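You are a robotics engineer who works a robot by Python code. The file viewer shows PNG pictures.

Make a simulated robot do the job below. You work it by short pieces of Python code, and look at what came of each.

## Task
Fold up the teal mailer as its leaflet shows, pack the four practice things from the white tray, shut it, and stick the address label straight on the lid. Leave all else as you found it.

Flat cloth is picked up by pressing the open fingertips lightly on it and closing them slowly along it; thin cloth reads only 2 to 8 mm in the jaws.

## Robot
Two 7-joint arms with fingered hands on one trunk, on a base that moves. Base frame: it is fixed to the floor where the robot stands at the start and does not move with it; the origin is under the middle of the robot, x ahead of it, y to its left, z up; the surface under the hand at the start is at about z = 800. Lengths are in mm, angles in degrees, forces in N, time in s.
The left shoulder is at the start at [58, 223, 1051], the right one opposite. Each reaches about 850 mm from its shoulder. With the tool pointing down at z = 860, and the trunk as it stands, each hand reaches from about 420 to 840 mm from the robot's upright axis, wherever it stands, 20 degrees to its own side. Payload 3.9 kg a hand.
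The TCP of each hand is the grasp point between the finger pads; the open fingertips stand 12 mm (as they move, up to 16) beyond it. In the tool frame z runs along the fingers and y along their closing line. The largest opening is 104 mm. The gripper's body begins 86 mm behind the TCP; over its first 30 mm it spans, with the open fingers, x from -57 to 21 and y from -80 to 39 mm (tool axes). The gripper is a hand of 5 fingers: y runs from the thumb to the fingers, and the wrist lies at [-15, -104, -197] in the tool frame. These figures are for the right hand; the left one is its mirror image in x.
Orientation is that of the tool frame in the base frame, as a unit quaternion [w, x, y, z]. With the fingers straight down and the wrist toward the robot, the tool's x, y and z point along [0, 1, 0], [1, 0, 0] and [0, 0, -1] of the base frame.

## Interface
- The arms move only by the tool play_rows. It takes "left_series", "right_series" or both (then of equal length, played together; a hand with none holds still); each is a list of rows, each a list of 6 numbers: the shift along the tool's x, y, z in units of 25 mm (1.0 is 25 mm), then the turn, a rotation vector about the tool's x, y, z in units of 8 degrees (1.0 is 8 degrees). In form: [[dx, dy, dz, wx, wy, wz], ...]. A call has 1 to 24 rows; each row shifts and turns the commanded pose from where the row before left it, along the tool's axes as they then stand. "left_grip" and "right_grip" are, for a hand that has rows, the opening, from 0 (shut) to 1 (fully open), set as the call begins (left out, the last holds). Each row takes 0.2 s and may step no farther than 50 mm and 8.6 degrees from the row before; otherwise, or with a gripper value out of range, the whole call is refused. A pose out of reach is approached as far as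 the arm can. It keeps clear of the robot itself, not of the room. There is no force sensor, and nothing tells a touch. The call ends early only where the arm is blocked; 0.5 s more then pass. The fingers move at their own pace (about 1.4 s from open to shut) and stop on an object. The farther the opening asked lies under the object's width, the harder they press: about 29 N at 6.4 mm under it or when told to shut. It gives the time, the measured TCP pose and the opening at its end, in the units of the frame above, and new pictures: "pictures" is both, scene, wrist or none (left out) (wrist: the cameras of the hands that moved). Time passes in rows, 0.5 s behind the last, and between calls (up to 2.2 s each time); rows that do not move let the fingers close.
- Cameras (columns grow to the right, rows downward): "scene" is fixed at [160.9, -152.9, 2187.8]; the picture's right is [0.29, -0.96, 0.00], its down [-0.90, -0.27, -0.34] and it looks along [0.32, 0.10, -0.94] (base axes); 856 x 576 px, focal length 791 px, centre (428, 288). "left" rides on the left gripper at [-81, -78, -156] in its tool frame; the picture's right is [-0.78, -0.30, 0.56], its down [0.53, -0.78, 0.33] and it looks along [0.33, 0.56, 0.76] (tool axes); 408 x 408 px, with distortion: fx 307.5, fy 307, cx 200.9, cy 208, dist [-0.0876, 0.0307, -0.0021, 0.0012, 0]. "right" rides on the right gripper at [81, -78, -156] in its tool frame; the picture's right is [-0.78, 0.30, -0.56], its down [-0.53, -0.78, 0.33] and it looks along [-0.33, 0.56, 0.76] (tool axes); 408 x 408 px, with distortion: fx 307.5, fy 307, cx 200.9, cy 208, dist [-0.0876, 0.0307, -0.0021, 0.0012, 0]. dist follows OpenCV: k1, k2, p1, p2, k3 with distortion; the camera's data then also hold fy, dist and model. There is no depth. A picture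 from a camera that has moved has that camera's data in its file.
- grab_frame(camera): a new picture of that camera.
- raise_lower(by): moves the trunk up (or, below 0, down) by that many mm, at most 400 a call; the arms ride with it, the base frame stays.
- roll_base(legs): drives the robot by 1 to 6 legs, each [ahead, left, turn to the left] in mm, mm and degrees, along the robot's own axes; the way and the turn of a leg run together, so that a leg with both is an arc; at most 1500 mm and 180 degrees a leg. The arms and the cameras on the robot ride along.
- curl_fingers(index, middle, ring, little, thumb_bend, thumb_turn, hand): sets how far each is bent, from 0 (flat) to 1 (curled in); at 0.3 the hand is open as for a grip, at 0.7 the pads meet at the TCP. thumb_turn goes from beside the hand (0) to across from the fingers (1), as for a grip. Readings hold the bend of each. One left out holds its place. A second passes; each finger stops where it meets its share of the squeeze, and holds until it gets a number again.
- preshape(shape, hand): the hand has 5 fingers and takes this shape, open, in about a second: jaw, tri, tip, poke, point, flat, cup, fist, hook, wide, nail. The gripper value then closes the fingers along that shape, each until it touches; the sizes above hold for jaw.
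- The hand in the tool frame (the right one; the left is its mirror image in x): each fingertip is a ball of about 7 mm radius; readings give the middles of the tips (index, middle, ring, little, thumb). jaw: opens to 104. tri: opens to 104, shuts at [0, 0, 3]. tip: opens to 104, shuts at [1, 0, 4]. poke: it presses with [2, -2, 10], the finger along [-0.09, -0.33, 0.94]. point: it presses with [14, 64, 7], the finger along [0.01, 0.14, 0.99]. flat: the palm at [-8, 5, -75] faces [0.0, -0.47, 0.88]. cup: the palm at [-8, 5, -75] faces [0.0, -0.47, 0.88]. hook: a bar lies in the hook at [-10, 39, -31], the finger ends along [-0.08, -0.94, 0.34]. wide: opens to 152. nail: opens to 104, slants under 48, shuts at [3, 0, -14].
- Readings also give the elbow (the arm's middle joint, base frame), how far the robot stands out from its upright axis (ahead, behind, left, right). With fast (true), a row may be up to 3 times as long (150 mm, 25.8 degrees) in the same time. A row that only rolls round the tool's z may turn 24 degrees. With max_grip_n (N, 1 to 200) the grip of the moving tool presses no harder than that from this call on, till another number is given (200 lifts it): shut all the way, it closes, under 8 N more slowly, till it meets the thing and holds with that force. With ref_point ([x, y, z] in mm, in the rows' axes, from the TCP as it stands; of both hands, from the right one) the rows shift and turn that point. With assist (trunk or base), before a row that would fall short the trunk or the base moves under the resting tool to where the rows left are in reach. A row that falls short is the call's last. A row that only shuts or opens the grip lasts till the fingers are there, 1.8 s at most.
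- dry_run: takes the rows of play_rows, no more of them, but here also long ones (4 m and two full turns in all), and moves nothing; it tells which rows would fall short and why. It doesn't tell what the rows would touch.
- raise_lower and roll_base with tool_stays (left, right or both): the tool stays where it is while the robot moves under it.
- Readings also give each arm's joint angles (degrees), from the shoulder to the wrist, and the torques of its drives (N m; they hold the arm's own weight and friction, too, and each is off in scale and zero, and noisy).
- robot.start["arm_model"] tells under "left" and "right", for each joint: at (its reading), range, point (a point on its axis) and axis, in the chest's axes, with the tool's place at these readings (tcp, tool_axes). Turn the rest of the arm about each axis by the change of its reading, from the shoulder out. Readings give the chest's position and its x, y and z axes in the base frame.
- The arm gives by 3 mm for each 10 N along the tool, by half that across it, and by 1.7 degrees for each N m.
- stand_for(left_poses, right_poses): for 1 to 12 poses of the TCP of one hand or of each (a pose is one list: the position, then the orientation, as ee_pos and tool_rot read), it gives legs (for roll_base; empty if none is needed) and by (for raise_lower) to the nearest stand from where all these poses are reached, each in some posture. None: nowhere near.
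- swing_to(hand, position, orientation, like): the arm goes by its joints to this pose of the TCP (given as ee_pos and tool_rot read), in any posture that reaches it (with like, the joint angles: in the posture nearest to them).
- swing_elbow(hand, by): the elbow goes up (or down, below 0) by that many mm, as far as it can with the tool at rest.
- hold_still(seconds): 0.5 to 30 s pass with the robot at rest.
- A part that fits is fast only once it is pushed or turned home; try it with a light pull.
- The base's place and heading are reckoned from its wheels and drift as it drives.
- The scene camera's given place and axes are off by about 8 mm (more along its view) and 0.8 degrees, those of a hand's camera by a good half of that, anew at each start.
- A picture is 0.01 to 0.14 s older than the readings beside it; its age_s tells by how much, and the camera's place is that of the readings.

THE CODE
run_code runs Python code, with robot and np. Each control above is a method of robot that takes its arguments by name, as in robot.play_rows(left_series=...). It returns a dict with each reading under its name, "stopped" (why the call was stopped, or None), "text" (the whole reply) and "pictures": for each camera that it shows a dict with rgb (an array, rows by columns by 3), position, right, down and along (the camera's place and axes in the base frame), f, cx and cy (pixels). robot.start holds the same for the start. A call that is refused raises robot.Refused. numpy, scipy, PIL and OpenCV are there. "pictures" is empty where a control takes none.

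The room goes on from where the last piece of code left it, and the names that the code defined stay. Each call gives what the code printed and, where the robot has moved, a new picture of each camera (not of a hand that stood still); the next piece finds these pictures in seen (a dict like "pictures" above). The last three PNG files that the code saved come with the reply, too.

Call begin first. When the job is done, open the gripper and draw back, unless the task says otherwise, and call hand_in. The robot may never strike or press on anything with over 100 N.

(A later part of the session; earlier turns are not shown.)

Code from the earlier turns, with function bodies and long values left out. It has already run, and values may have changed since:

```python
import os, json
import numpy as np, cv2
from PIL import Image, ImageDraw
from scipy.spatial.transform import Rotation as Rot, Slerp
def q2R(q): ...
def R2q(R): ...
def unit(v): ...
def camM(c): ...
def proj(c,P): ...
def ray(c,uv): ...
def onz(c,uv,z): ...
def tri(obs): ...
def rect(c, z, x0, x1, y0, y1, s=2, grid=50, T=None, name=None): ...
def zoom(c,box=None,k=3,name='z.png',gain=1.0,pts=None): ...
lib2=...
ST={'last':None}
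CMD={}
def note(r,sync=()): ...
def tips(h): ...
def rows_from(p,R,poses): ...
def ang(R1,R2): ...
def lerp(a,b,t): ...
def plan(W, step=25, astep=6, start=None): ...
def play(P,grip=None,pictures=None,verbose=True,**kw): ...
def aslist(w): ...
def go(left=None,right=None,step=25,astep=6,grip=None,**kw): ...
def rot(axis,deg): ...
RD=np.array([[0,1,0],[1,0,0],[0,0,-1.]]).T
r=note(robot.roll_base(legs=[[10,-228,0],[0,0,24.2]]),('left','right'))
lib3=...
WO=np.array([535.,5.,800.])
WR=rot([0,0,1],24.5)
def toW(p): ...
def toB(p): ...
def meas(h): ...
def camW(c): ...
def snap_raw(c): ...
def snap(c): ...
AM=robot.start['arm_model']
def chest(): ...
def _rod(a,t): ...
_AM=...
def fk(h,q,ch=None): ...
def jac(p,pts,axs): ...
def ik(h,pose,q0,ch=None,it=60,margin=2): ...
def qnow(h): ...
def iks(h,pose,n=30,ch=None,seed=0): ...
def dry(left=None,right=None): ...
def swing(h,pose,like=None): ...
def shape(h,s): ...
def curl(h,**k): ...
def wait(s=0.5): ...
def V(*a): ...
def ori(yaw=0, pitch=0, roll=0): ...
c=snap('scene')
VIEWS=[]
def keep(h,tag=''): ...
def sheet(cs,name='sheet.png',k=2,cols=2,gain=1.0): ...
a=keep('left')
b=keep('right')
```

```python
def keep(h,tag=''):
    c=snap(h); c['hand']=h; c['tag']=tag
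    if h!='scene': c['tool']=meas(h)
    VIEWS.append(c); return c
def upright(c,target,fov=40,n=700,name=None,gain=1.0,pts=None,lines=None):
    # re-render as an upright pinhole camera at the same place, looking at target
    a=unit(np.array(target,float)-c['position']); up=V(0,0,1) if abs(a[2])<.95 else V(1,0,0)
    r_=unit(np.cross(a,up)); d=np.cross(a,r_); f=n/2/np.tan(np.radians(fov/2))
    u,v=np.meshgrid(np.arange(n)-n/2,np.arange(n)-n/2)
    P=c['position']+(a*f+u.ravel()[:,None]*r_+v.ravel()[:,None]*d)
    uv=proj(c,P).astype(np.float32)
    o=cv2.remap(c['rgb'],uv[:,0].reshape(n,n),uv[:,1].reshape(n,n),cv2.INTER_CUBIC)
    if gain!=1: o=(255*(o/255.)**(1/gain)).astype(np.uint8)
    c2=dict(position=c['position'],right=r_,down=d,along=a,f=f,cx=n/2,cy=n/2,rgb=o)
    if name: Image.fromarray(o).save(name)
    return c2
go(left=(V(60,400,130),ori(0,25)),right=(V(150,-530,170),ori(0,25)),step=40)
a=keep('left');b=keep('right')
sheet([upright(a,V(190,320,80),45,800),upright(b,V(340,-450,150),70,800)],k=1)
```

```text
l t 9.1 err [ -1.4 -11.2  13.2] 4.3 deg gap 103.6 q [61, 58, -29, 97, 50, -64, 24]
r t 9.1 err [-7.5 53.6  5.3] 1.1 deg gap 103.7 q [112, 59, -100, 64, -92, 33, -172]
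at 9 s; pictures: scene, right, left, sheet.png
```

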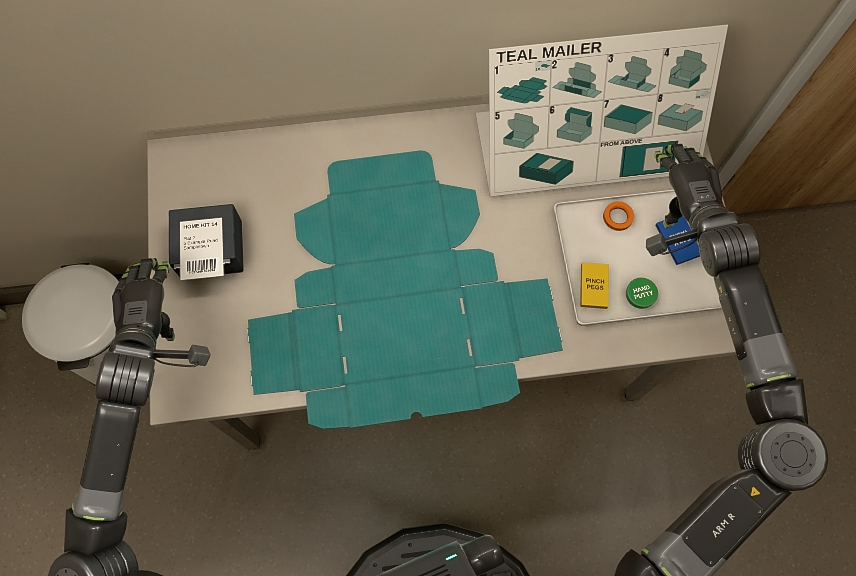

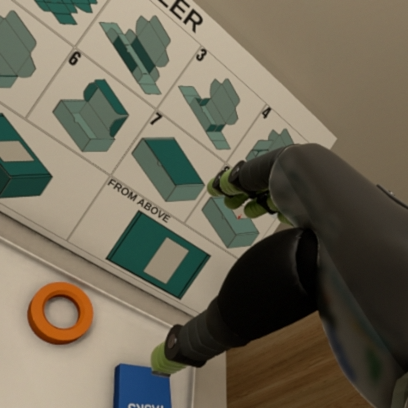

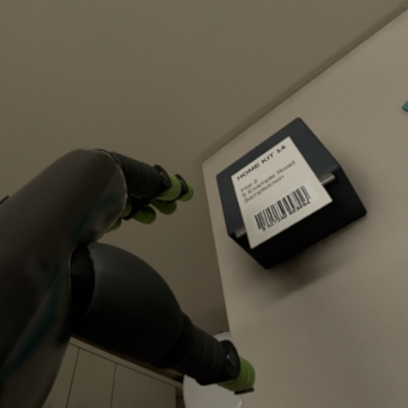

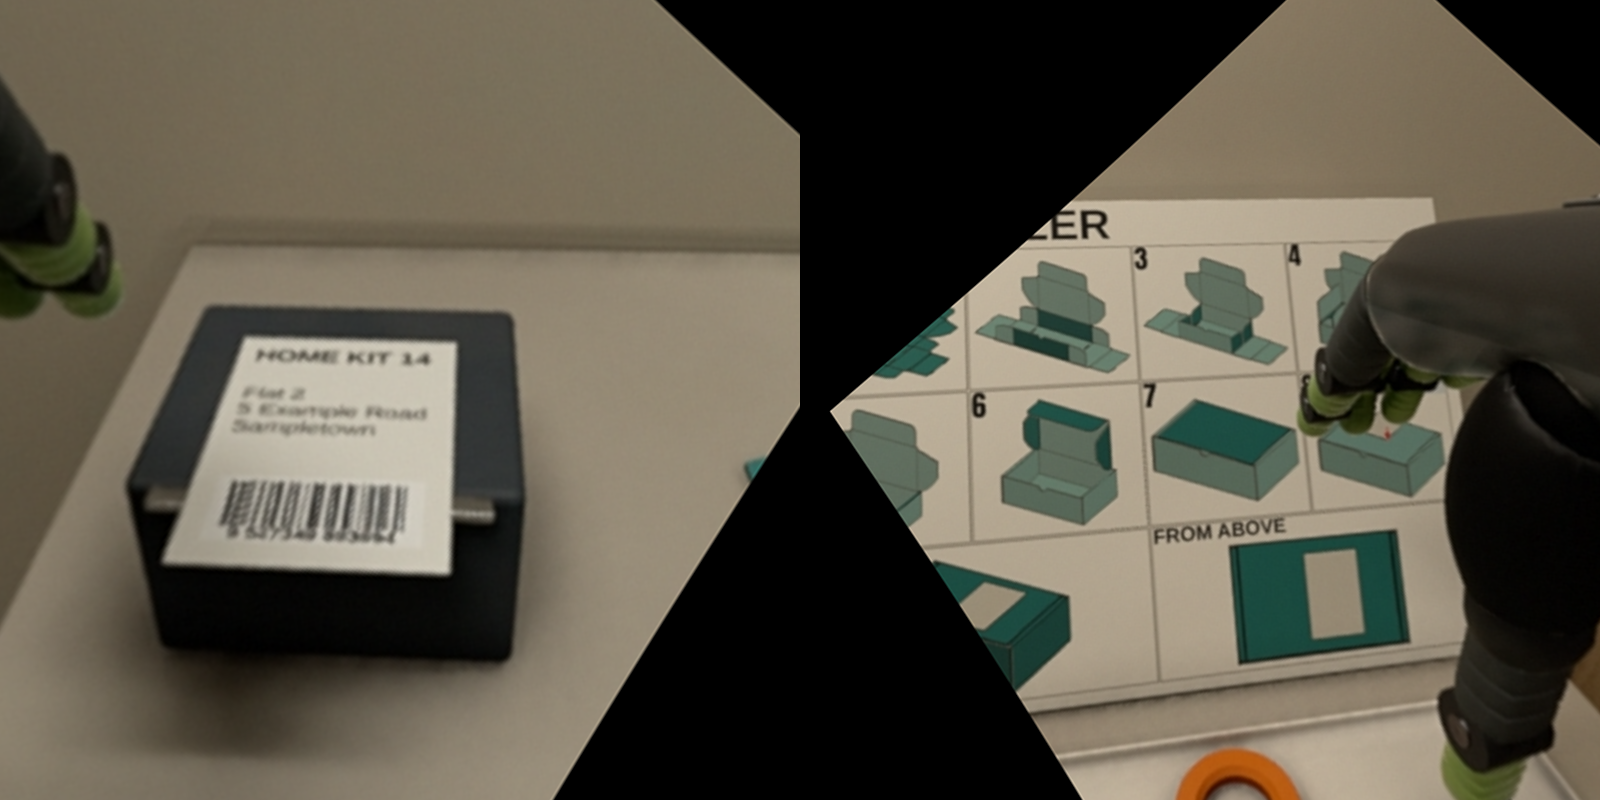

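```python
print(ST['last']['text'][:700]); print(ST['last'].keys())
zoom(b,(95,195,225,315),k=8,name='z.png')
```

```text
time: 9.1
left_ee_pos: [427.1, 383.1, 943.2]
left_tool_rot: [0.098, 0.533, 0.827, 0.151]
left_finger_gap: 103.6
left_shape: jaw
left_bend: [0.3, 0.3, 0.3, 0.3, 0.3, 0.97]
left_fingertips: [[-5.9, 57.9, 3.3], [10.6, 59.0, 3.7], [28.1, 60.5, 0.2], [42.5, 56.4, -19.4], [-0.5, -58.8, 2.1]]
left_joint angles: [61.2, 58.3, -29.2, 97.3, 49.9, -64.4, 23.7]
left_joint torques: [12.41, 7.07, 6.59, 1.57, -0.22, 0.94, -0.08]
left_elbow: [-4.0, 306.9, 957.8]
right_ee_pos: [862.2, -369.4, 975.3]
right_tool_rot: [0.113, 0.531, 0.822, 0.174]
right_finger_gap: 103.7
right_shape: jaw
right_bend: [0.3, 0.3, 0.3, 0.3, 0.3, 0.97]
right_fingertips: [[6.6, 58.0, 3.0], [-10.5, 59.3, 3.7], [-27.9, 58.8, 0.4], [-43.4
dict_keys(['stopped', 'text', 'time', 'left_ee_pos', 'left_tool_rot', 'left_finger_gap', 'left_shape', 'left_bend', 'left_fingertips', 'left_joint angles', 'left_joint torques', 'left_elbow', 'right_ee_pos', 'right_tool_rot', 'right_finger_gap', 'right_shape', 'right_bend', 'right_fingertips', 'right_joint angles', 'right_joint torques', 'right_elbow', 'right hand out of reach, approached as far as the arm can', "left joints allow a turn about the tool's z of", "right joints allow a turn about the tool's z of", 'trunk travel left (down, up)', 'robot x, y, heading', 'stands out', 'chest position', 'chest axes', 'pictures'])
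at 9 s; pictures: z.png
```

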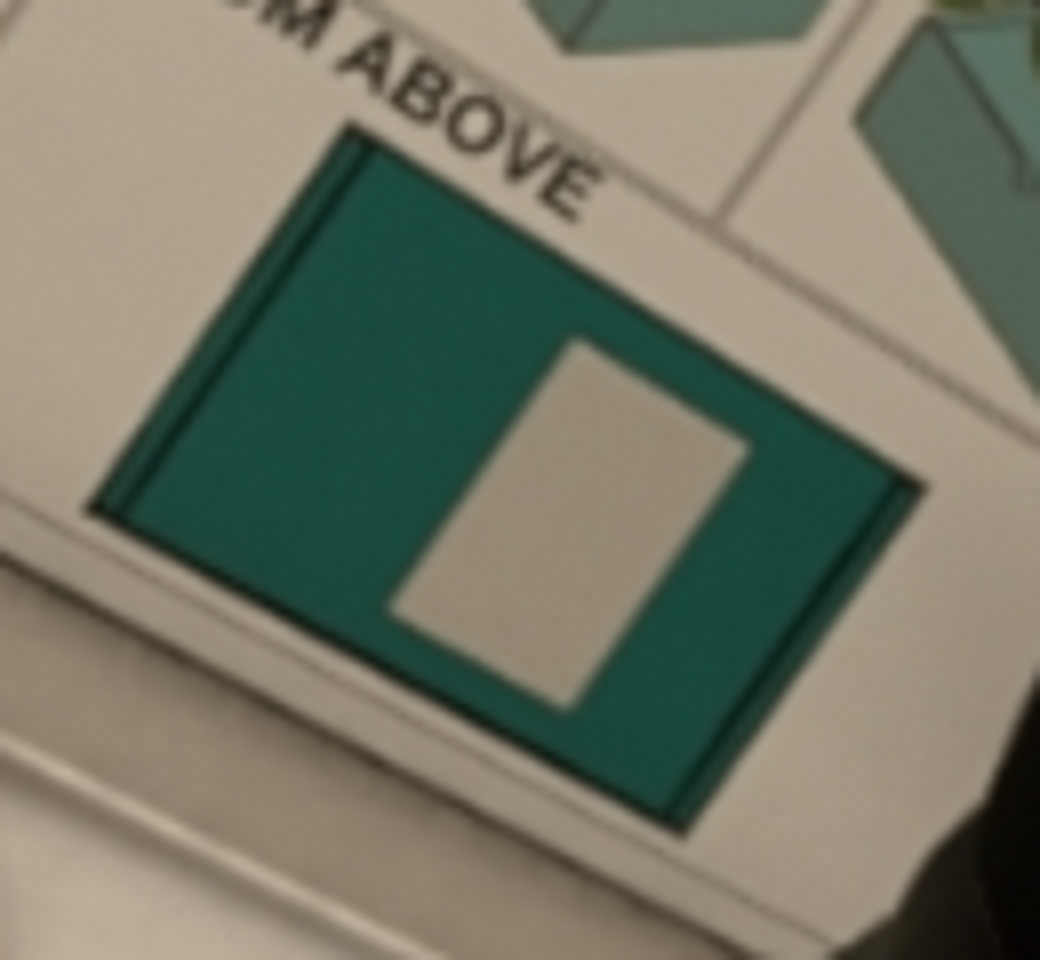

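```python
def und(c,uv): d=camM(c)@ray(c,uv); return d[:2]/d[2]
f=lambda L:np.array([und(b,(95+u/8-.5,195+v/8-.5)) for u,v in L],np.float32)
Hm=cv2.getPerspectiveTransform(f([(350,120),(930,487),(685,837),(85,510)]),np.float32([[-120,78],[120,78],[120,-78],[-120,-78]]))
print(cv2.perspectiveTransform(f([(577,337),(750,447),(567,713),(388,608)])[None],Hm))
def play(P,grip=None,pictures=None,verbose=True,**kw):
    n=len(next(iter(P.values()))); r=None
    for i in range(0,n,24):
        a=dict(kw)
        for h in P:
            a[h+'_series']=rows_from(*CMD[h],P[h][i:i+24])
            if grip and h in grip and i==0: a[h+'_grip']=float(grip[h])
        if pictures and i+24>=n: a['pictures']=pictures
        r=robot.play_rows(**a); note(r)
        for h in P: CMD[h]=P[h][i:i+24][-1]
        extra=[k for k in r if k not in robot.start and 'joints allow' not in k]
        for k in extra: print('NOTE',k,r[k])
        if r['stopped'] or any('reach' in k for k in extra):
            print('STOPPED',r['stopped'])
            for h in P:
                print(h,'err',meas(h)[0]-CMD[h][0],'at',meas(h)[0],qnow(h)); CMD[h]=meas(h)
            raise RuntimeError('stopped')
    if verbose:
        for h in P:
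            p,R=meas(h); print(h[0],'t',r['time'],'err',p-CMD[h][0],'%.1f deg'%ang(R,CMD[h][1]),'gap',r.get(h+'_finger_gap'),'q',np.round(r[h+'_joint angles']).astype(int).tolist())
    return r
note(ST['last'],('left','right'))
go(left=(V(-60,300,190),ori(0,10)),right=(V(0,-380,220),ori(0,15)),step=40)
swing('right',(V(-60,-300,190),ori(0,10)),like=qnow('left'))
a=keep('left');b=keep('right')
```

```text
[[[-17.4  57. ]
  [ 55.6  56.1]
  [ 56.1 -58.7]
  [-18.1 -56.9]]]
l t 10.7 err [-0.1 -0.1 -0.3] 0.3 deg gap 103.6 q [70, 58, -29, 120, 57, -95, 41]
r t 10.7 err [ 1.7 -2.2 -3.6] 0.2 deg gap 103.7 q [126, 73, -98, 103, -106, 60, -146]
swing None err [ 0.5 -0.1  0.9] q [ 74.8  61.9 -34.9 119.7  60.  -91.5  42. ]
at 15 s; pictures: scene, right, left
```

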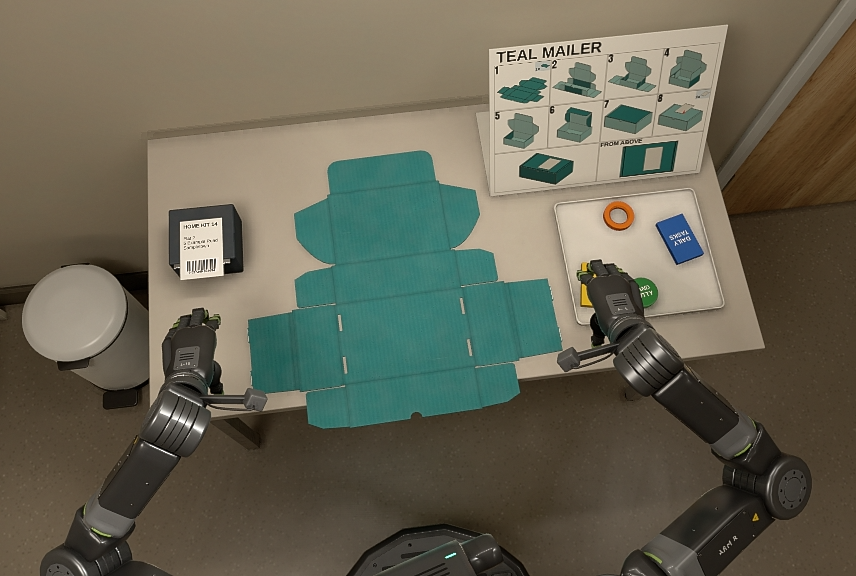

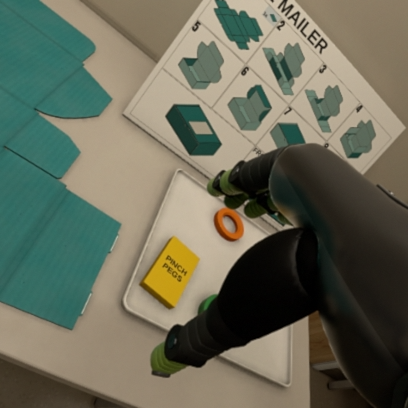

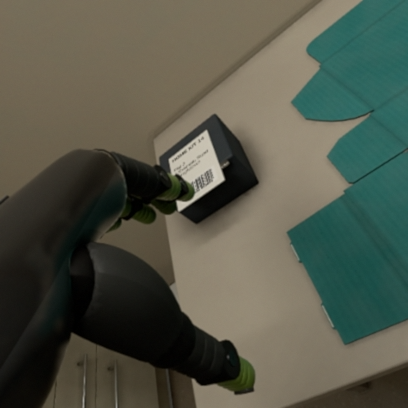

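```python
def mir(pose):
    M=np.diag([1,-1,1.]); return (M@pose[0],M@pose[1]@np.diag([-1,1,1.]))
poses=[(V(-90,200,170),ori(-30,0)),(V(30,200,120),ori(-40,0)),(V(150,190,140),ori(-30,10)),(V(-40,270,70),ori(-50,10)),(V(-140,210,70),ori(-30,20)),(V(-60,230,260),ori(-25,0))]
n0=len(VIEWS)
for p in poses:
    go(left=p,right=mir(p),step=40); wait(.5); keep('left');keep('right')
sheet(VIEWS[n0:],k=1,cols=4)
```

```text
l t 17.8 err [ 0.8 -1.1  0.8] 0.1 deg gap 103.6 q [76, 47, -34, 117, 72, -98, 24]
r t 17.8 err [-2.   0.8 -0.3] 0.3 deg gap 103.7 q [78, 51, -38, 117, 75, -94, 25]
l t 19.5 err [ 0.6  0.2 -0.5] 0.2 deg gap 103.6 q [76, 37, -39, 88, 69, -86, -4]
r t 19.5 err [-0.  -0.7 -0.8] 0.2 deg gap 103.7 q [78, 39, -43, 88, 72, -84, -4]
l t 21.4 err [ 2.6 -0.2 -0.4] 0.2 deg gap 103.6 q [84, 25, -40, 62, 60, -72, -8]
r t 21.4 err [-0.  -0.8 -1.3] 0.1 deg gap 103.7 q [85, 27, -43, 63, 63, -70, -8]
l t 23.5 err [ 1.8 -0.6 -0.9] 0.3 deg gap 103.6 q [53, 56, -26, 102, 86, -71, -22]
r t 23.5 err [-1.1 -2.6  0.6] 0.2 deg gap 103.7 q [54, 59, -30, 101, 89, -69, -23]
l t 26.1 err [ 0.8 -0.5 -1.5] 0.2 deg gap 103.6 q [25, 68, -15, 140, 53, -55, 28]
r t 26.1 err [-2.8 -2.5 -1.5] 0.2 deg gap 103.7 q [28, 75, -20, 140, 53, -48, 32]
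l t 28.2 err [ 5.  -0.8 -2.5] 0.1 deg gap 103.6 q [93, 46, -39, 102, 77, -103, 22]
r t 28.2 err [-0.7 -1.8 -1.7] 0.3 deg gap 103.7 q [93, 47, -39, 102, 78, -103, 22]
at 29 s; pictures: scene, right, left, sheet.png
```

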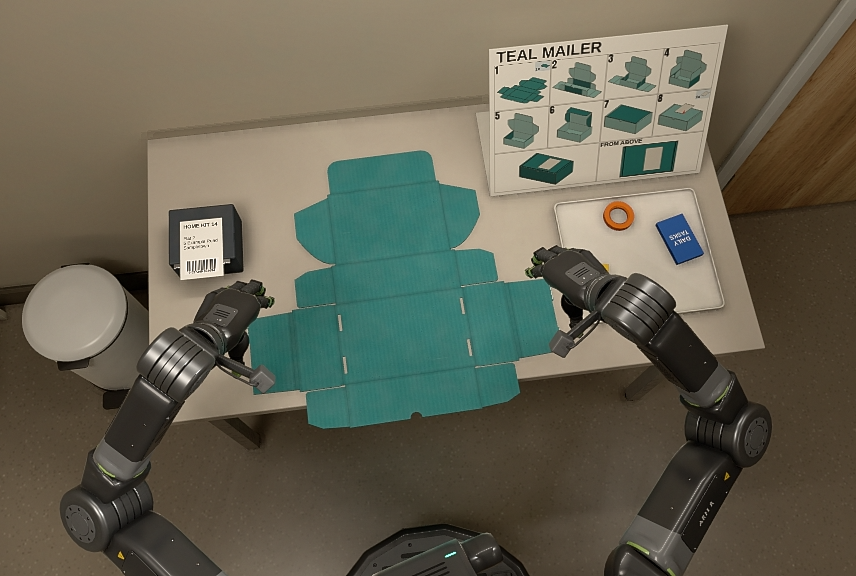

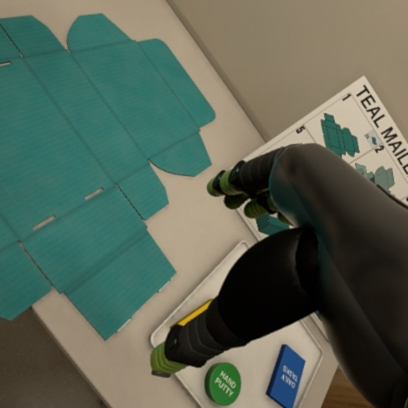

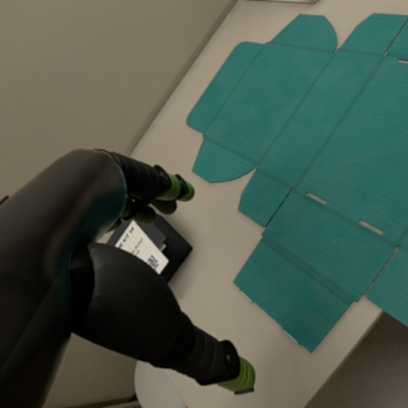

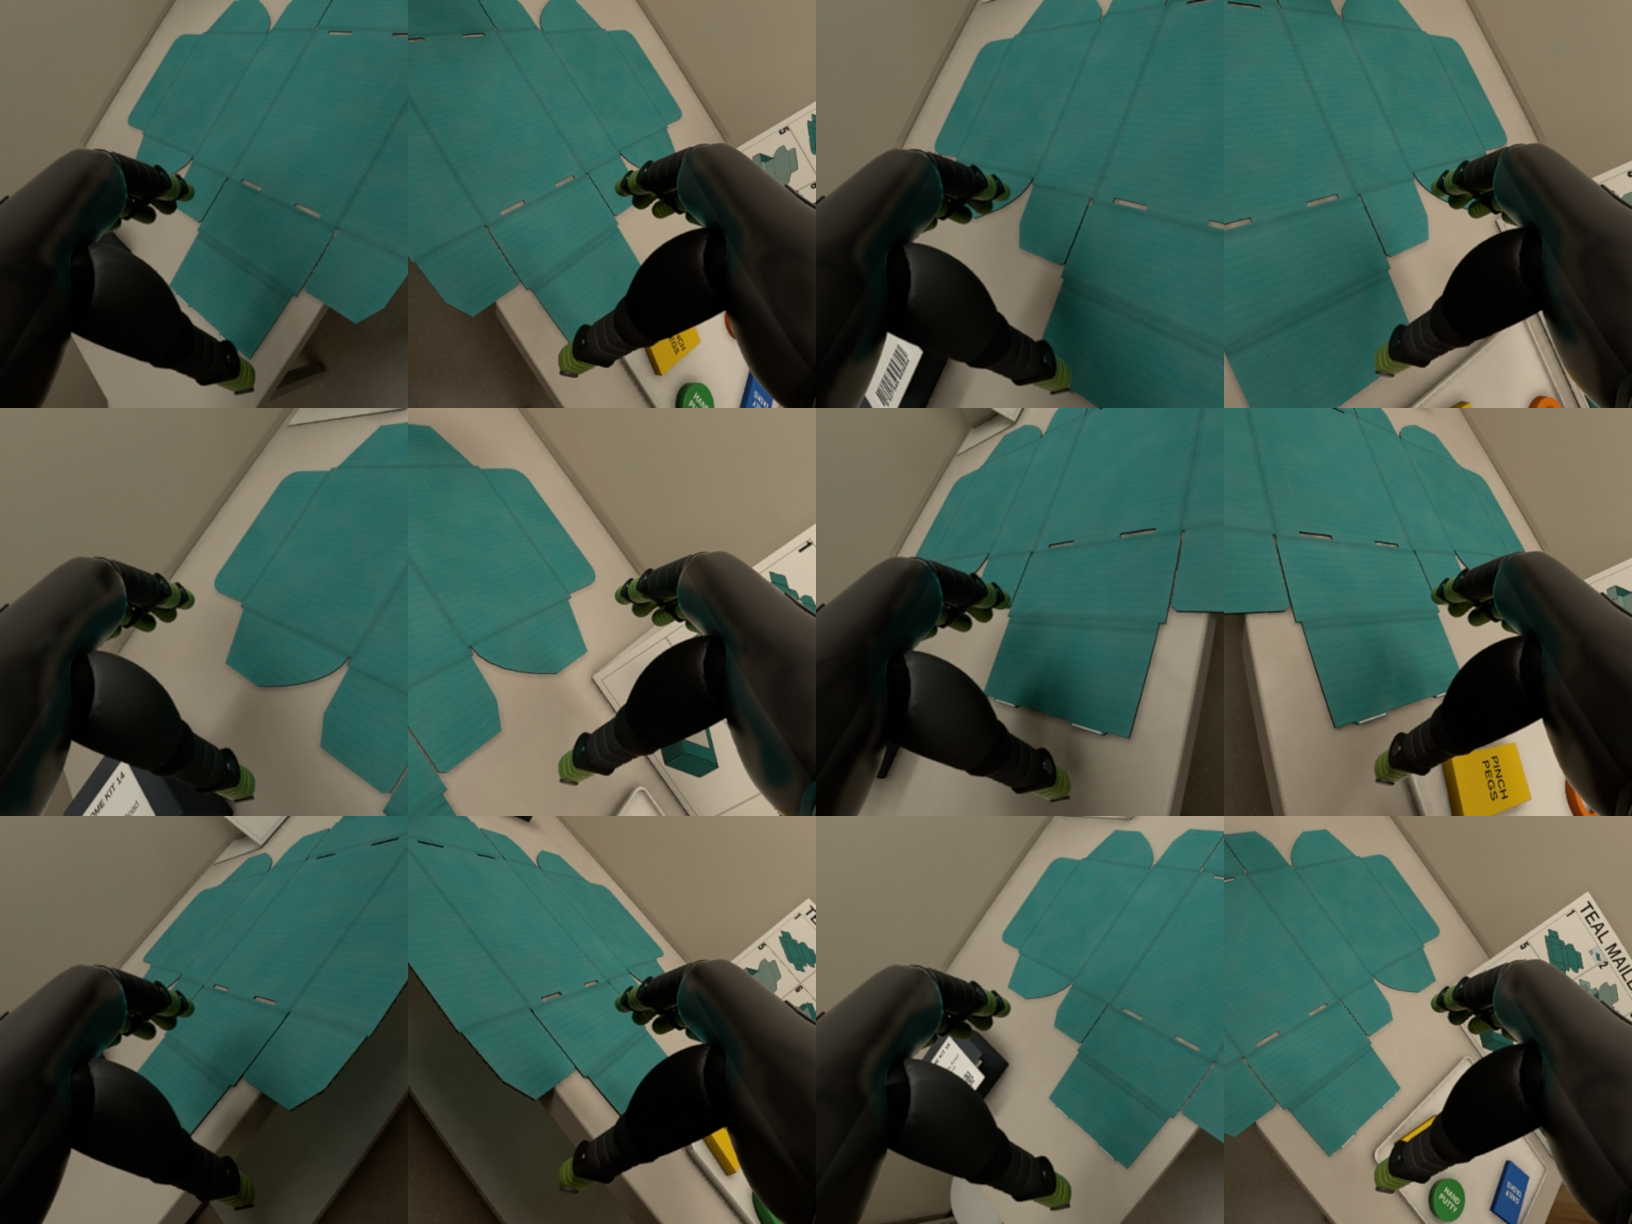

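```python
print(n0,len(VIEWS))
A=rect(VIEWS[n0+10],2,-170,390,-20,300,s=2.4,grid=50);B=rect(VIEWS[n0+11],2,-170,390,-300,20,s=2.4,grid=50)
S=Image.new('RGB',(A.width*2,A.height));S.paste(A,(0,0));S.paste(B,(A.width,0));S.save('top.png')
rect(VIEWS[n0+6],2,-110,110,90,300,s=5,grid=20,name='z.png')
```

```text
7 19
at 29 s; pictures: top.png, z.png
```

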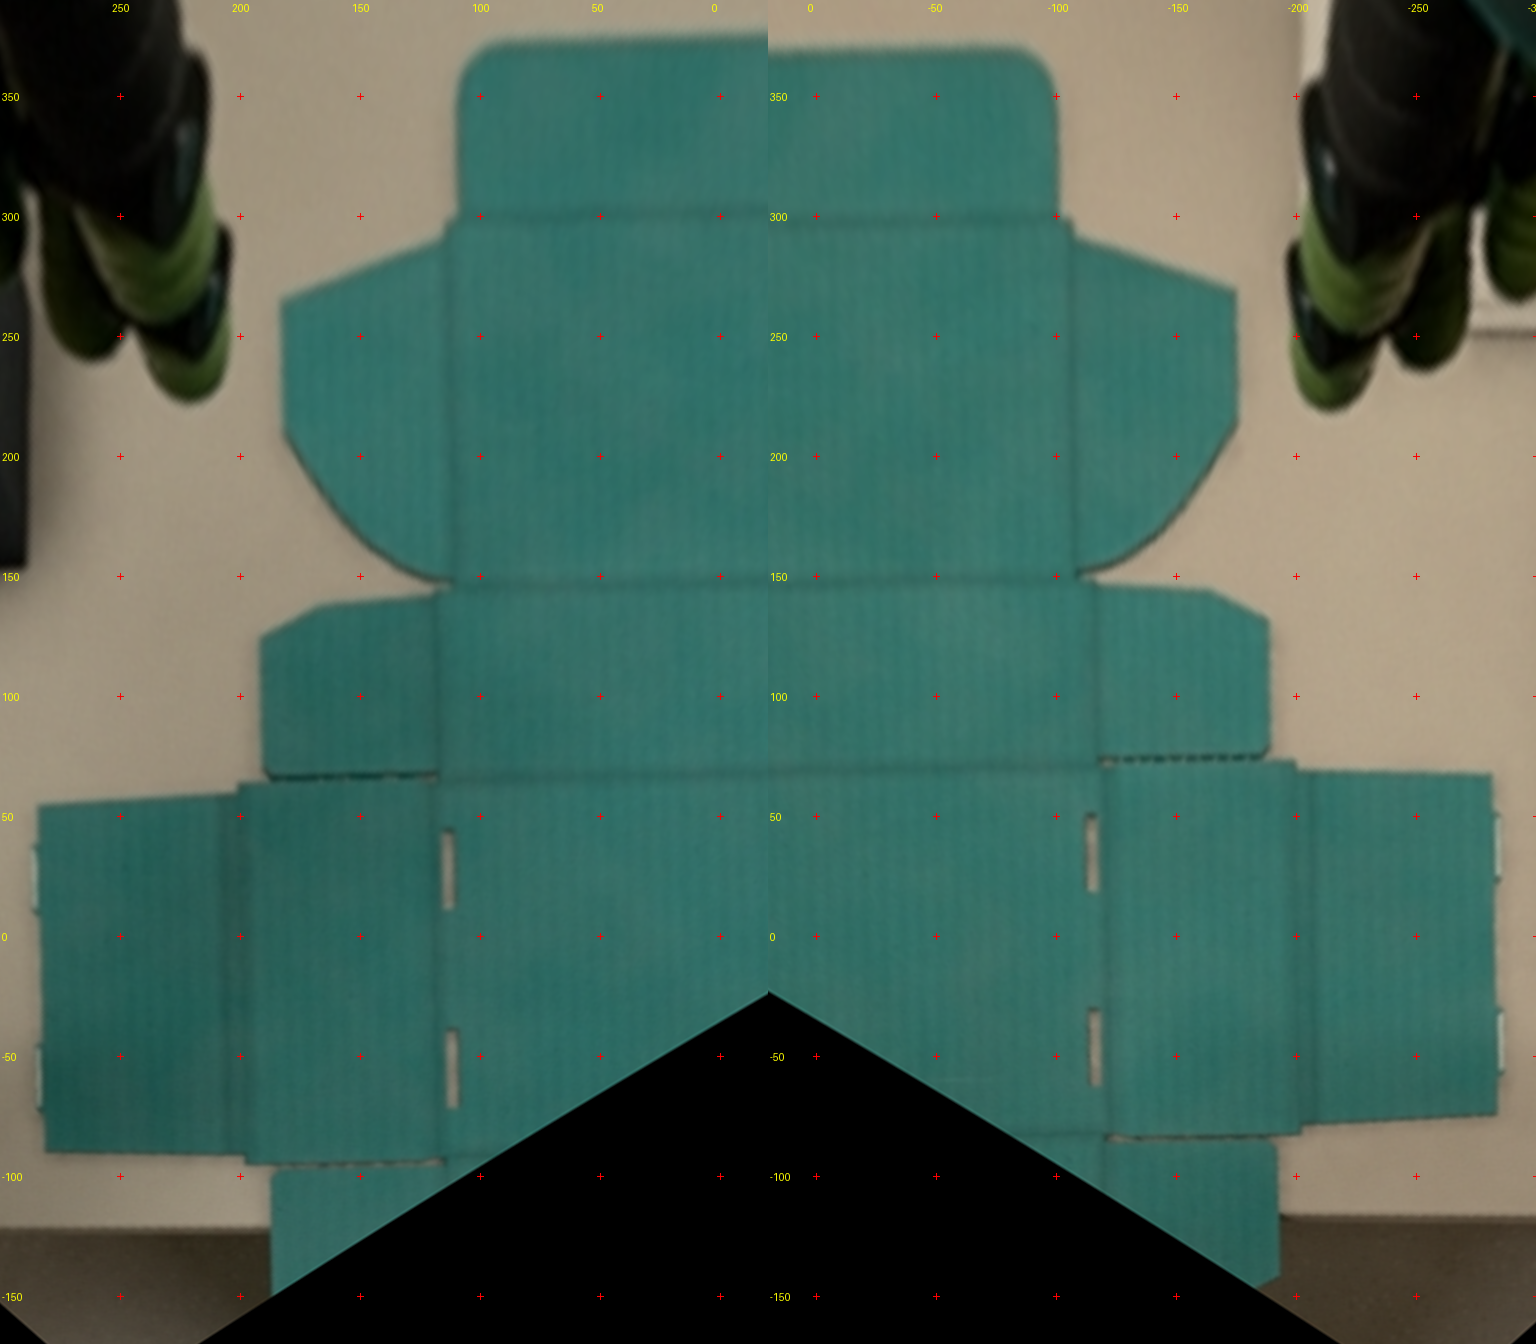

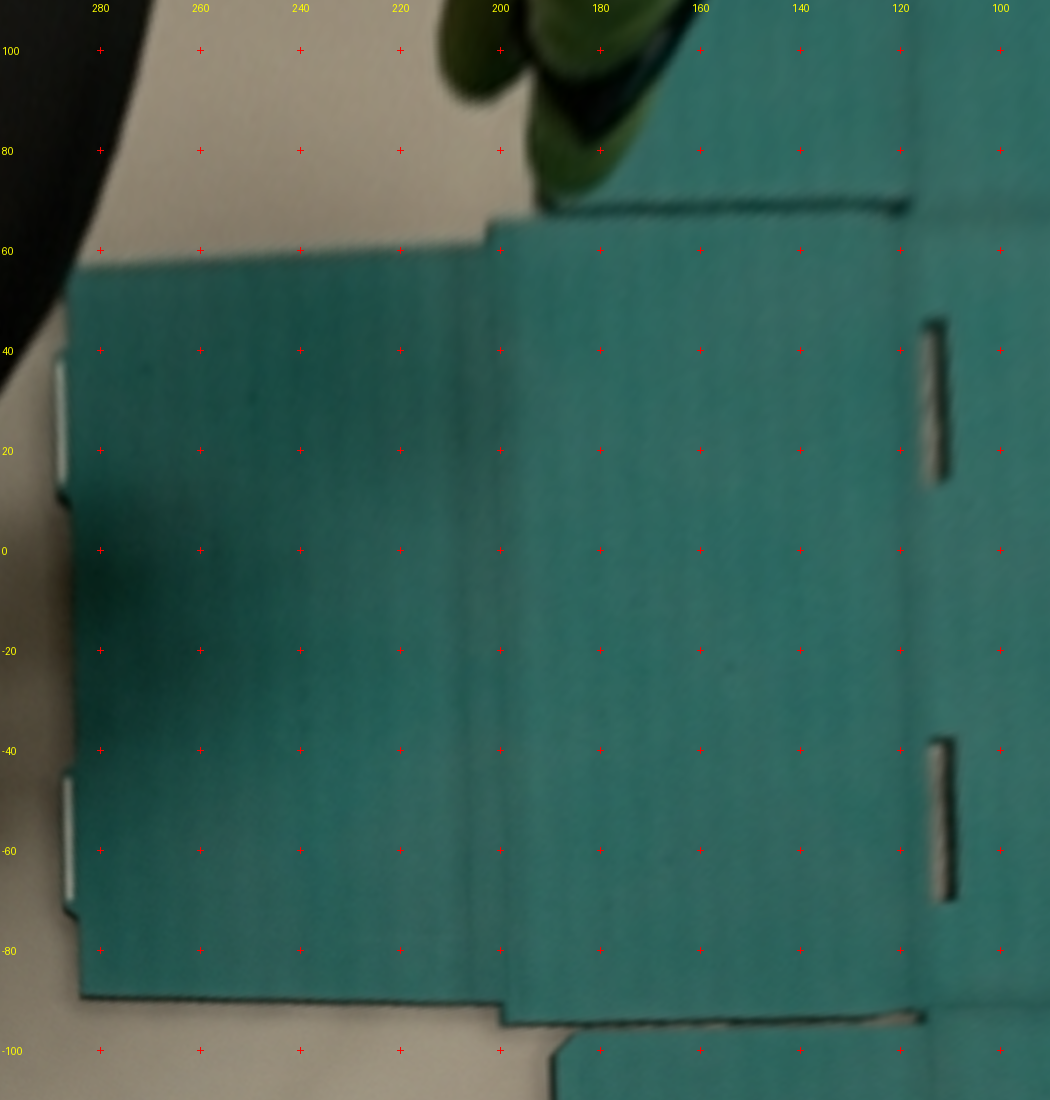

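```python
from scipy.optimize import least_squares
from scipy.ndimage import map_coordinates, gaussian_filter
# half outline segments (y>0) as point pairs, outward normal computed from ordering (ccw seen from above, x up,y left)
SEG0=[[(383,0),(383,85)],[(365,104),(316,104)],[(303,112),(279,178)],[(278,179),(224,179)],
      [(156,125),(153,165)],[(152,168),(141,190)],[(138,191),(86,191)],[(76,205),(73,283)],[(71,285),(57,285)],[(20,285),(-20,285)],[(-57,285),(-71,285)],[(-73,283),(-76,205)]]
SEG0=np.array(SEG0,float)
def corr(c,p):
    c=dict(c); M=camM(c); 
    c['position']=c['position']+M.T@p[:3]
    M2=Rot.from_rotvec(np.radians(p[3:6])).as_matrix()@M
    c['right'],c['down'],c['along']=M2; return c
handmask={}
for h in ('left','right'):
    st=np.array([v['rgb'][:,:,0] for v in VIEWS[n0:] if v['hand']==h]).astype(float)
    g=np.array([v['rgb'][:,:,1] for v in VIEWS[n0:] if v['hand']==h]).astype(float)
    m=((st.max(0)<95)&(g.min(0)<60)&(g.max(0)<95))|((np.array([v['rgb'][:,:,1].astype(int)-v['rgb'][:,:,2] for v in VIEWS[n0:] if v['hand']==h])>25).all(0))
    handmask[h]=cv2.dilate(m.astype(np.uint8),np.ones((13,13)))>0
views=[v for v in VIEWS[n0:n0+12]]+[VIEWS[2],VIEWS[5],VIEWS[6]]
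def unpack(x): return dict(left=x[0:6],right=x[6:12],scene=x[12:18]),x[18:22],x[22],x[23:].reshape(-1,2)
def segpts(x,si,side,t,bottom):
    cp,pose,th,dn=unpack(x); a,b=SEG0[si]; d=unit(b-a); n=V(d[1],-d[0])
    P=a+(b-a)*t[:,None]+n*((dn[si,0]*(1-t)+dn[si,1]*t)[:,None])
    P=P*V(1,side); n=n*V(1,side); R=rot([0,0,1],pose[3])
    P3=np.c_[P,np.zeros(len(t))]@R.T+V(pose[0],pose[1],pose[2]-(th if bottom else 0))
    return P3,R@V(n[0],n[1],0)
x=np.zeros(23+2*len(SEG0)); x[18:22]=[-10,-1,2,-1]; x[22]=2
x0s=x.copy(); 
def measure(x,rng):
    obs=[]; cp=unpack(x)[0]
    for vi,v in enumerate(views):
        c=corr(v,cp[v['hand']]); Rr=gaussian_filter((v['rgb'][:,:,0]/255.)**2.2,0.5); Hh,Ww=Rr.shape
        for si in range(len(SEG0)):
            L=np.linalg.norm(SEG0[si][1]-SEG0[si][0]); t=np.linspace(.15,.85,max(2,int(L/8)))
            for side in (1,-1):
                P,n=segpts(x,si,side,t,False); bottom=(c['position']-P.mean(0))@n>0
                P,n=segpts(x,si,side,t,bottom); uv=proj(c,P); tg=unit(uv[-1]-uv[0]+1e-9); nn=V(tg[1],-tg[0])
                if nn@(proj(c,P+n)-uv)[0]<0: nn=-nn
                for k in range(len(t)):
                    u=uv[k]
                    if not(rng+2<u[0]<Ww-rng-2 and rng+2<u[1]<Hh-rng-2): continue
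                    if v['hand']!='scene' and handmask[v['hand']][int(u[1]),int(u[0])]: continue
                    s=np.arange(-rng,rng+.01,.25); pr=map_coordinates(Rr,[u[1]+s*nn[1],u[0]+s*nn[0]],order=1)
                    if pr[-1]<0.12 or pr[0]>0.06: continue
                    lo=pr.min(); th_=(pr[-3:].mean()+lo)/2; j=np.argmax(pr>th_)
                    if j==0: continue
                    s0=s[j-1]+.25*(th_-pr[j-1])/(pr[j]-pr[j-1])
                    obs.append((vi,si,side,t[k],bottom,u+s0*nn,nn))
    return obs
def fit(x,obs):
    groups={}
    for o in obs: groups.setdefault((o[0],o[1],o[2],o[4]),[]).append(o)
    G=[(k,np.array([o[3] for o in g]),np.array([o[5] for o in g]),g[0][6]) for k,g in groups.items()]
    def res(x):
        cp=unpack(x)[0]; cs=[corr(v,cp[v['hand']]) for v in views]; out=[]
        for (vi,si,side,bt),t,uv,nn in G:
            out.append((proj(cs[vi],segpts(x,si,side,t,bt)[0])-uv)@nn)
        pri=np.r_[x[0:3]/3,x[3:6]/.4,x[6:9]/3,x[9:12]/.4,x[12:15]/15,x[15:18]/1,(x[22]-2.5)/.5,x[23:]/3]
        return np.r_[np.concatenate(out)/0.5,pri]
    r=least_squares(res,x,loss='soft_l1',max_nfev=15); print(len(obs),np.sqrt(np.mean(r.fun[:len(obs)]**2))*.5,np.median(np.abs(r.fun[:len(obs)]))*.5); return r.x
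x[12:15]=camM(VIEWS[2])@V(-11,-3,0)
for rng in (9,5,4): x=fit(x,measure(x,rng))
np.set_printoptions(precision=2)
cp,pose,th,dn=unpack(x); print(cp,pose,th); print(dn.T)
```

```text
998 0.619558061720384 0.2655695966957024
1131 0.4108979508161897 0.247039546740451
1143 0.4059847199806562 0.24581110954488486
{'left': array([-4.08, -4.85,  4.97,  0.27, -0.06, -0.49]), 'right': array([ 3.66, -0.08, -3.35, -0.18,  0.25,  0.07]), 'scene': array([ -7.82,   7.74, -24.81,  -0.03,  -0.4 ,   0.26])} [-11.83   0.02   7.56   0.96] 2.734159990007374
[[-2.78  1.46 -1.61  0.31 -0.61 -0.36 -0.11  1.52 -2.23 -2.64 -1.76 -4.81]
 [-2.74  1.76 -1.13  0.46 -0.07 -0.54 -0.17  1.7  -1.35 -2.16 -2.79 -4.93]]
at 29 s; pictures: none, as the robot has not moved
```

```python
XB=x.copy()
go(left=(V(-80,200,200),ori(-60,20)),right=(V(-30,-100,200),ori(10,0)),step=40)
FT={}
for bnd in (0,.1,.2,.3,.4,.5,.6,.7,.8,.9,1.0):
    r=curl('right',index=bnd,middle=bnd,ring=bnd,little=bnd,thumb_bend=0,thumb_turn=0)
    FT[bnd]=np.array(r['right_fingertips']); print(bnd,r['right_bend'],r['right_fingertips'])
SH={};pics=[]
for s_ in ('flat','point','poke','hook','nail','tip','tri','wide','cup','fist','jaw'):
    r=shape('right',s_); SH[s_]=(r['right_bend'],np.array(r['right_fingertips'])); print(s_,r['right_bend'],r['right_fingertips'],r['right_finger_gap'])
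    if s_ in('flat','point','poke','hook','nail','jaw'): pics.append(upright(snap('left'),meas('right')[0]+V(-20,0,60),50,520,gain=1.8))
sheet(pics,k=1,cols=3)
```

```text
l t 31.4 err [ 0.05 -0.7  -0.4 ] 0.1 deg gap 103.6 q [65, 53, -22, 109, 97, -77, -15]
r t 31.4 err [-0.89  2.31 -0.4 ] 0.3 deg gap 103.7 q [93, 29, -53, 104, 59, -103, 49]
0 [0.12, 0.0, 0.0, 0.03, 0.05, 0.42] [[10.3, 81.8, -10.7], [-10.7, 105.9, -18.1], [-32.9, 98.4, -24.0], [-52.0, 73.7, -32.3], [81.1, -69.0, -39.7]]
0.1 [0.11, 0.1, 0.1, 0.08, 0.0, 0.06] [[10.3, 85.7, -14.2], [-9.6, 92.3, -8.7], [-30.9, 86.1, -13.2], [-49.1, 71.2, -31.0], [105.4, -46.8, -88.4]]
0.2 [0.2, 0.2, 0.2, 0.19, 0.0, 0.06] [[7.8, 73.3, -3.9], [-10.4, 75.5, 1.1], [-28.1, 73.6, -4.0], [-46.9, 64.1, -25.0], [106.8, -47.4, -89.7]]
0.3 [0.31, 0.3, 0.3, 0.29, 0.0, 0.06] [[6.0, 57.9, 3.4], [-11.5, 59.2, 4.7], [-27.9, 58.8, -0.5], [-43.6, 57.0, -18.8], [106.8, -47.4, -89.7]]
0.4 [0.4, 0.4, 0.4, 0.4, 0.0, 0.06] [[6.3, 47.2, 3.6], [-11.6, 45.6, 3.6], [-26.6, 47.1, -0.4], [-42.9, 46.7, -13.7], [106.8, -47.4, -89.7]]
0.5 [0.5, 0.5, 0.5, 0.42, 0.0, 0.06] [[5.2, 34.9, 3.3], [-10.6, 34.9, 3.8], [-26.7, 34.0, -0.1], [-44.8, 46.1, -13.7], [106.8, -47.4, -89.7]]
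0.6 [0.6, 0.6, 0.6, 0.45, 0.0, 0.06] [[6.0, 20.1, 4.2], [-11.1, 19.6, 4.0], [-27.6, 21.2, -0.5], [-47.4, 39.1, -11.6], [106.8, -47.4, -89.7]]
0.7 [0.7, 0.7, 0.7, 0.56, 0.0, 0.06] [[5.5, 6.9, 4.3], [-11.0, 8.0, 3.3], [-27.4, 7.5, -0.1], [-42.1, 22.4, -9.2], [106.8, -47.4, -89.7]]
0.8 [0.78, 0.8, 0.79, 0.61, 0.0, 0.06] [[4.5, -9.2, -9.4], [-9.6, -10.3, -15.9], [-25.1, -11.0, -18.3], [-41.5, 15.8, -9.4], [106.8, -47.4, -89.7]]
0.9 [0.87, 0.9, 0.9, 0.71, 0.0, 0.06] [[4.2, -17.4, -32.5], [-8.6, -13.8, -39.3], [-23.9, -17.2, -42.8], [-41.2, 5.2, -11.1], [106.8, -47.4, -89.7]]
1.0 [0.96, 1.0, 1.0, 0.75, 0.0, 0.06] [[4.5, -11.4, -52.0], [-8.5, -6.4, -57.3], [-24.1, -10.0, -63.1], [-41.0, -6.4, -15.7], [106.8, -47.4, -89.7]]
flat [0.06, 0.05, 0.08, 0.13, 0.73, 0.09] [[11.3, 89.9, -18.1], [-11.6, 99.2, -12.6], [-31.7, 88.9, -15.0], [-51.4, 67.2, -29.5], [47.2, 54.2, -47.0]] 95.7
point [0.26, 0.96, 0.96, 0.96, 0.92, 0.57] [[13.4, 66.1, -2.2], [-10.1, -7.8, -51.8], [-23.9, -10.4, -56.5], [-37.8, -11.4, -60.9], [18.1, 33.6, -27.4]] 0.0
poke [0.65, 0.9, 0.93, 0.92, 1.0, 0.93] [[0.7, 8.2, 4.5], [-8.3, -4.5, -42.3], [-24.9, -5.9, -52.0], [-37.8, -9.7, -55.7], [11.1, 1.1, -38.0]] 0.0
hook [0.55, 0.49, 0.56, 0.63, 0.77, 0.14] [[7.4, 36.6, -14.7], [-11.5, 40.1, -9.1], [-28.4, 33.5, -14.6], [-48.8, 24.2, -28.9], [48.2, 49.6, -41.9]] 39.9
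nail [0.33, 0.9, 0.93, 0.93, 0.34, 0.92] [[0.0, 54.7, 2.7], [-9.4, -2.6, -43.5], [-25.6, -6.7, -52.6], [-37.3, -7.9, -56.7], [6.5, -54.5, 3.1]] 92.2
tip [0.3, 0.93, 0.95, 0.96, 0.3, 0.97] [[0.1, 58.5, 1.4], [-8.5, -2.7, -47.4], [-25.2, -7.2, -55.8], [-35.7, -7.9, -61.0], [0.1, -59.1, 1.5]] 103.6
tri [0.32, 0.33, 0.95, 0.96, 0.3, 0.97] [[9.3, 58.2, 2.7], [-9.2, 55.1, 5.5], [-25.2, -7.2, -55.8], [-35.7, -7.9, -61.0], [0.1, -59.1, 1.5]] 100.3
wide [0.15, 0.17, 0.2, 0.15, 0.0, 1.0] [[6.1, 82.2, -13.7], [-11.3, 81.9, -11.6], [-28.6, 73.7, -10.6], [-46.5, 69.1, -28.2], [1.1, -82.3, -14.0]] 151.0
cup [0.0, 0.0, 0.0, 0.0, 0.32, 0.33] [[18.7, 98.8, -28.2], [-9.9, 108.7, -22.7], [-37.9, 98.6, -25.6], [-60.8, 74.6, -36.6], [60.1, 33.8, -32.4]] 56.8
fist [0.97, 0.98, 0.98, 0.95, 0.87, 0.63] [[5.3, -5.9, -54.7], [-10.0, -6.7, -53.8], [-25.2, -9.9, -59.1], [-37.9, -10.5, -60.0], [21.6, 19.8, -18.9]] 0.0
jaw [0.34, 0.37, 0.34, 0.43, 0.35, 0.95] [[6.8, 54.4, 4.5], [-11.8, 50.6, 4.1], [-28.0, 52.6, 2.1], [-43.0, 46.4, -14.4], [3.7, -56.0, 3.6]] 91.1
at 58 s; pictures: scene, right, left, sheet.png
```

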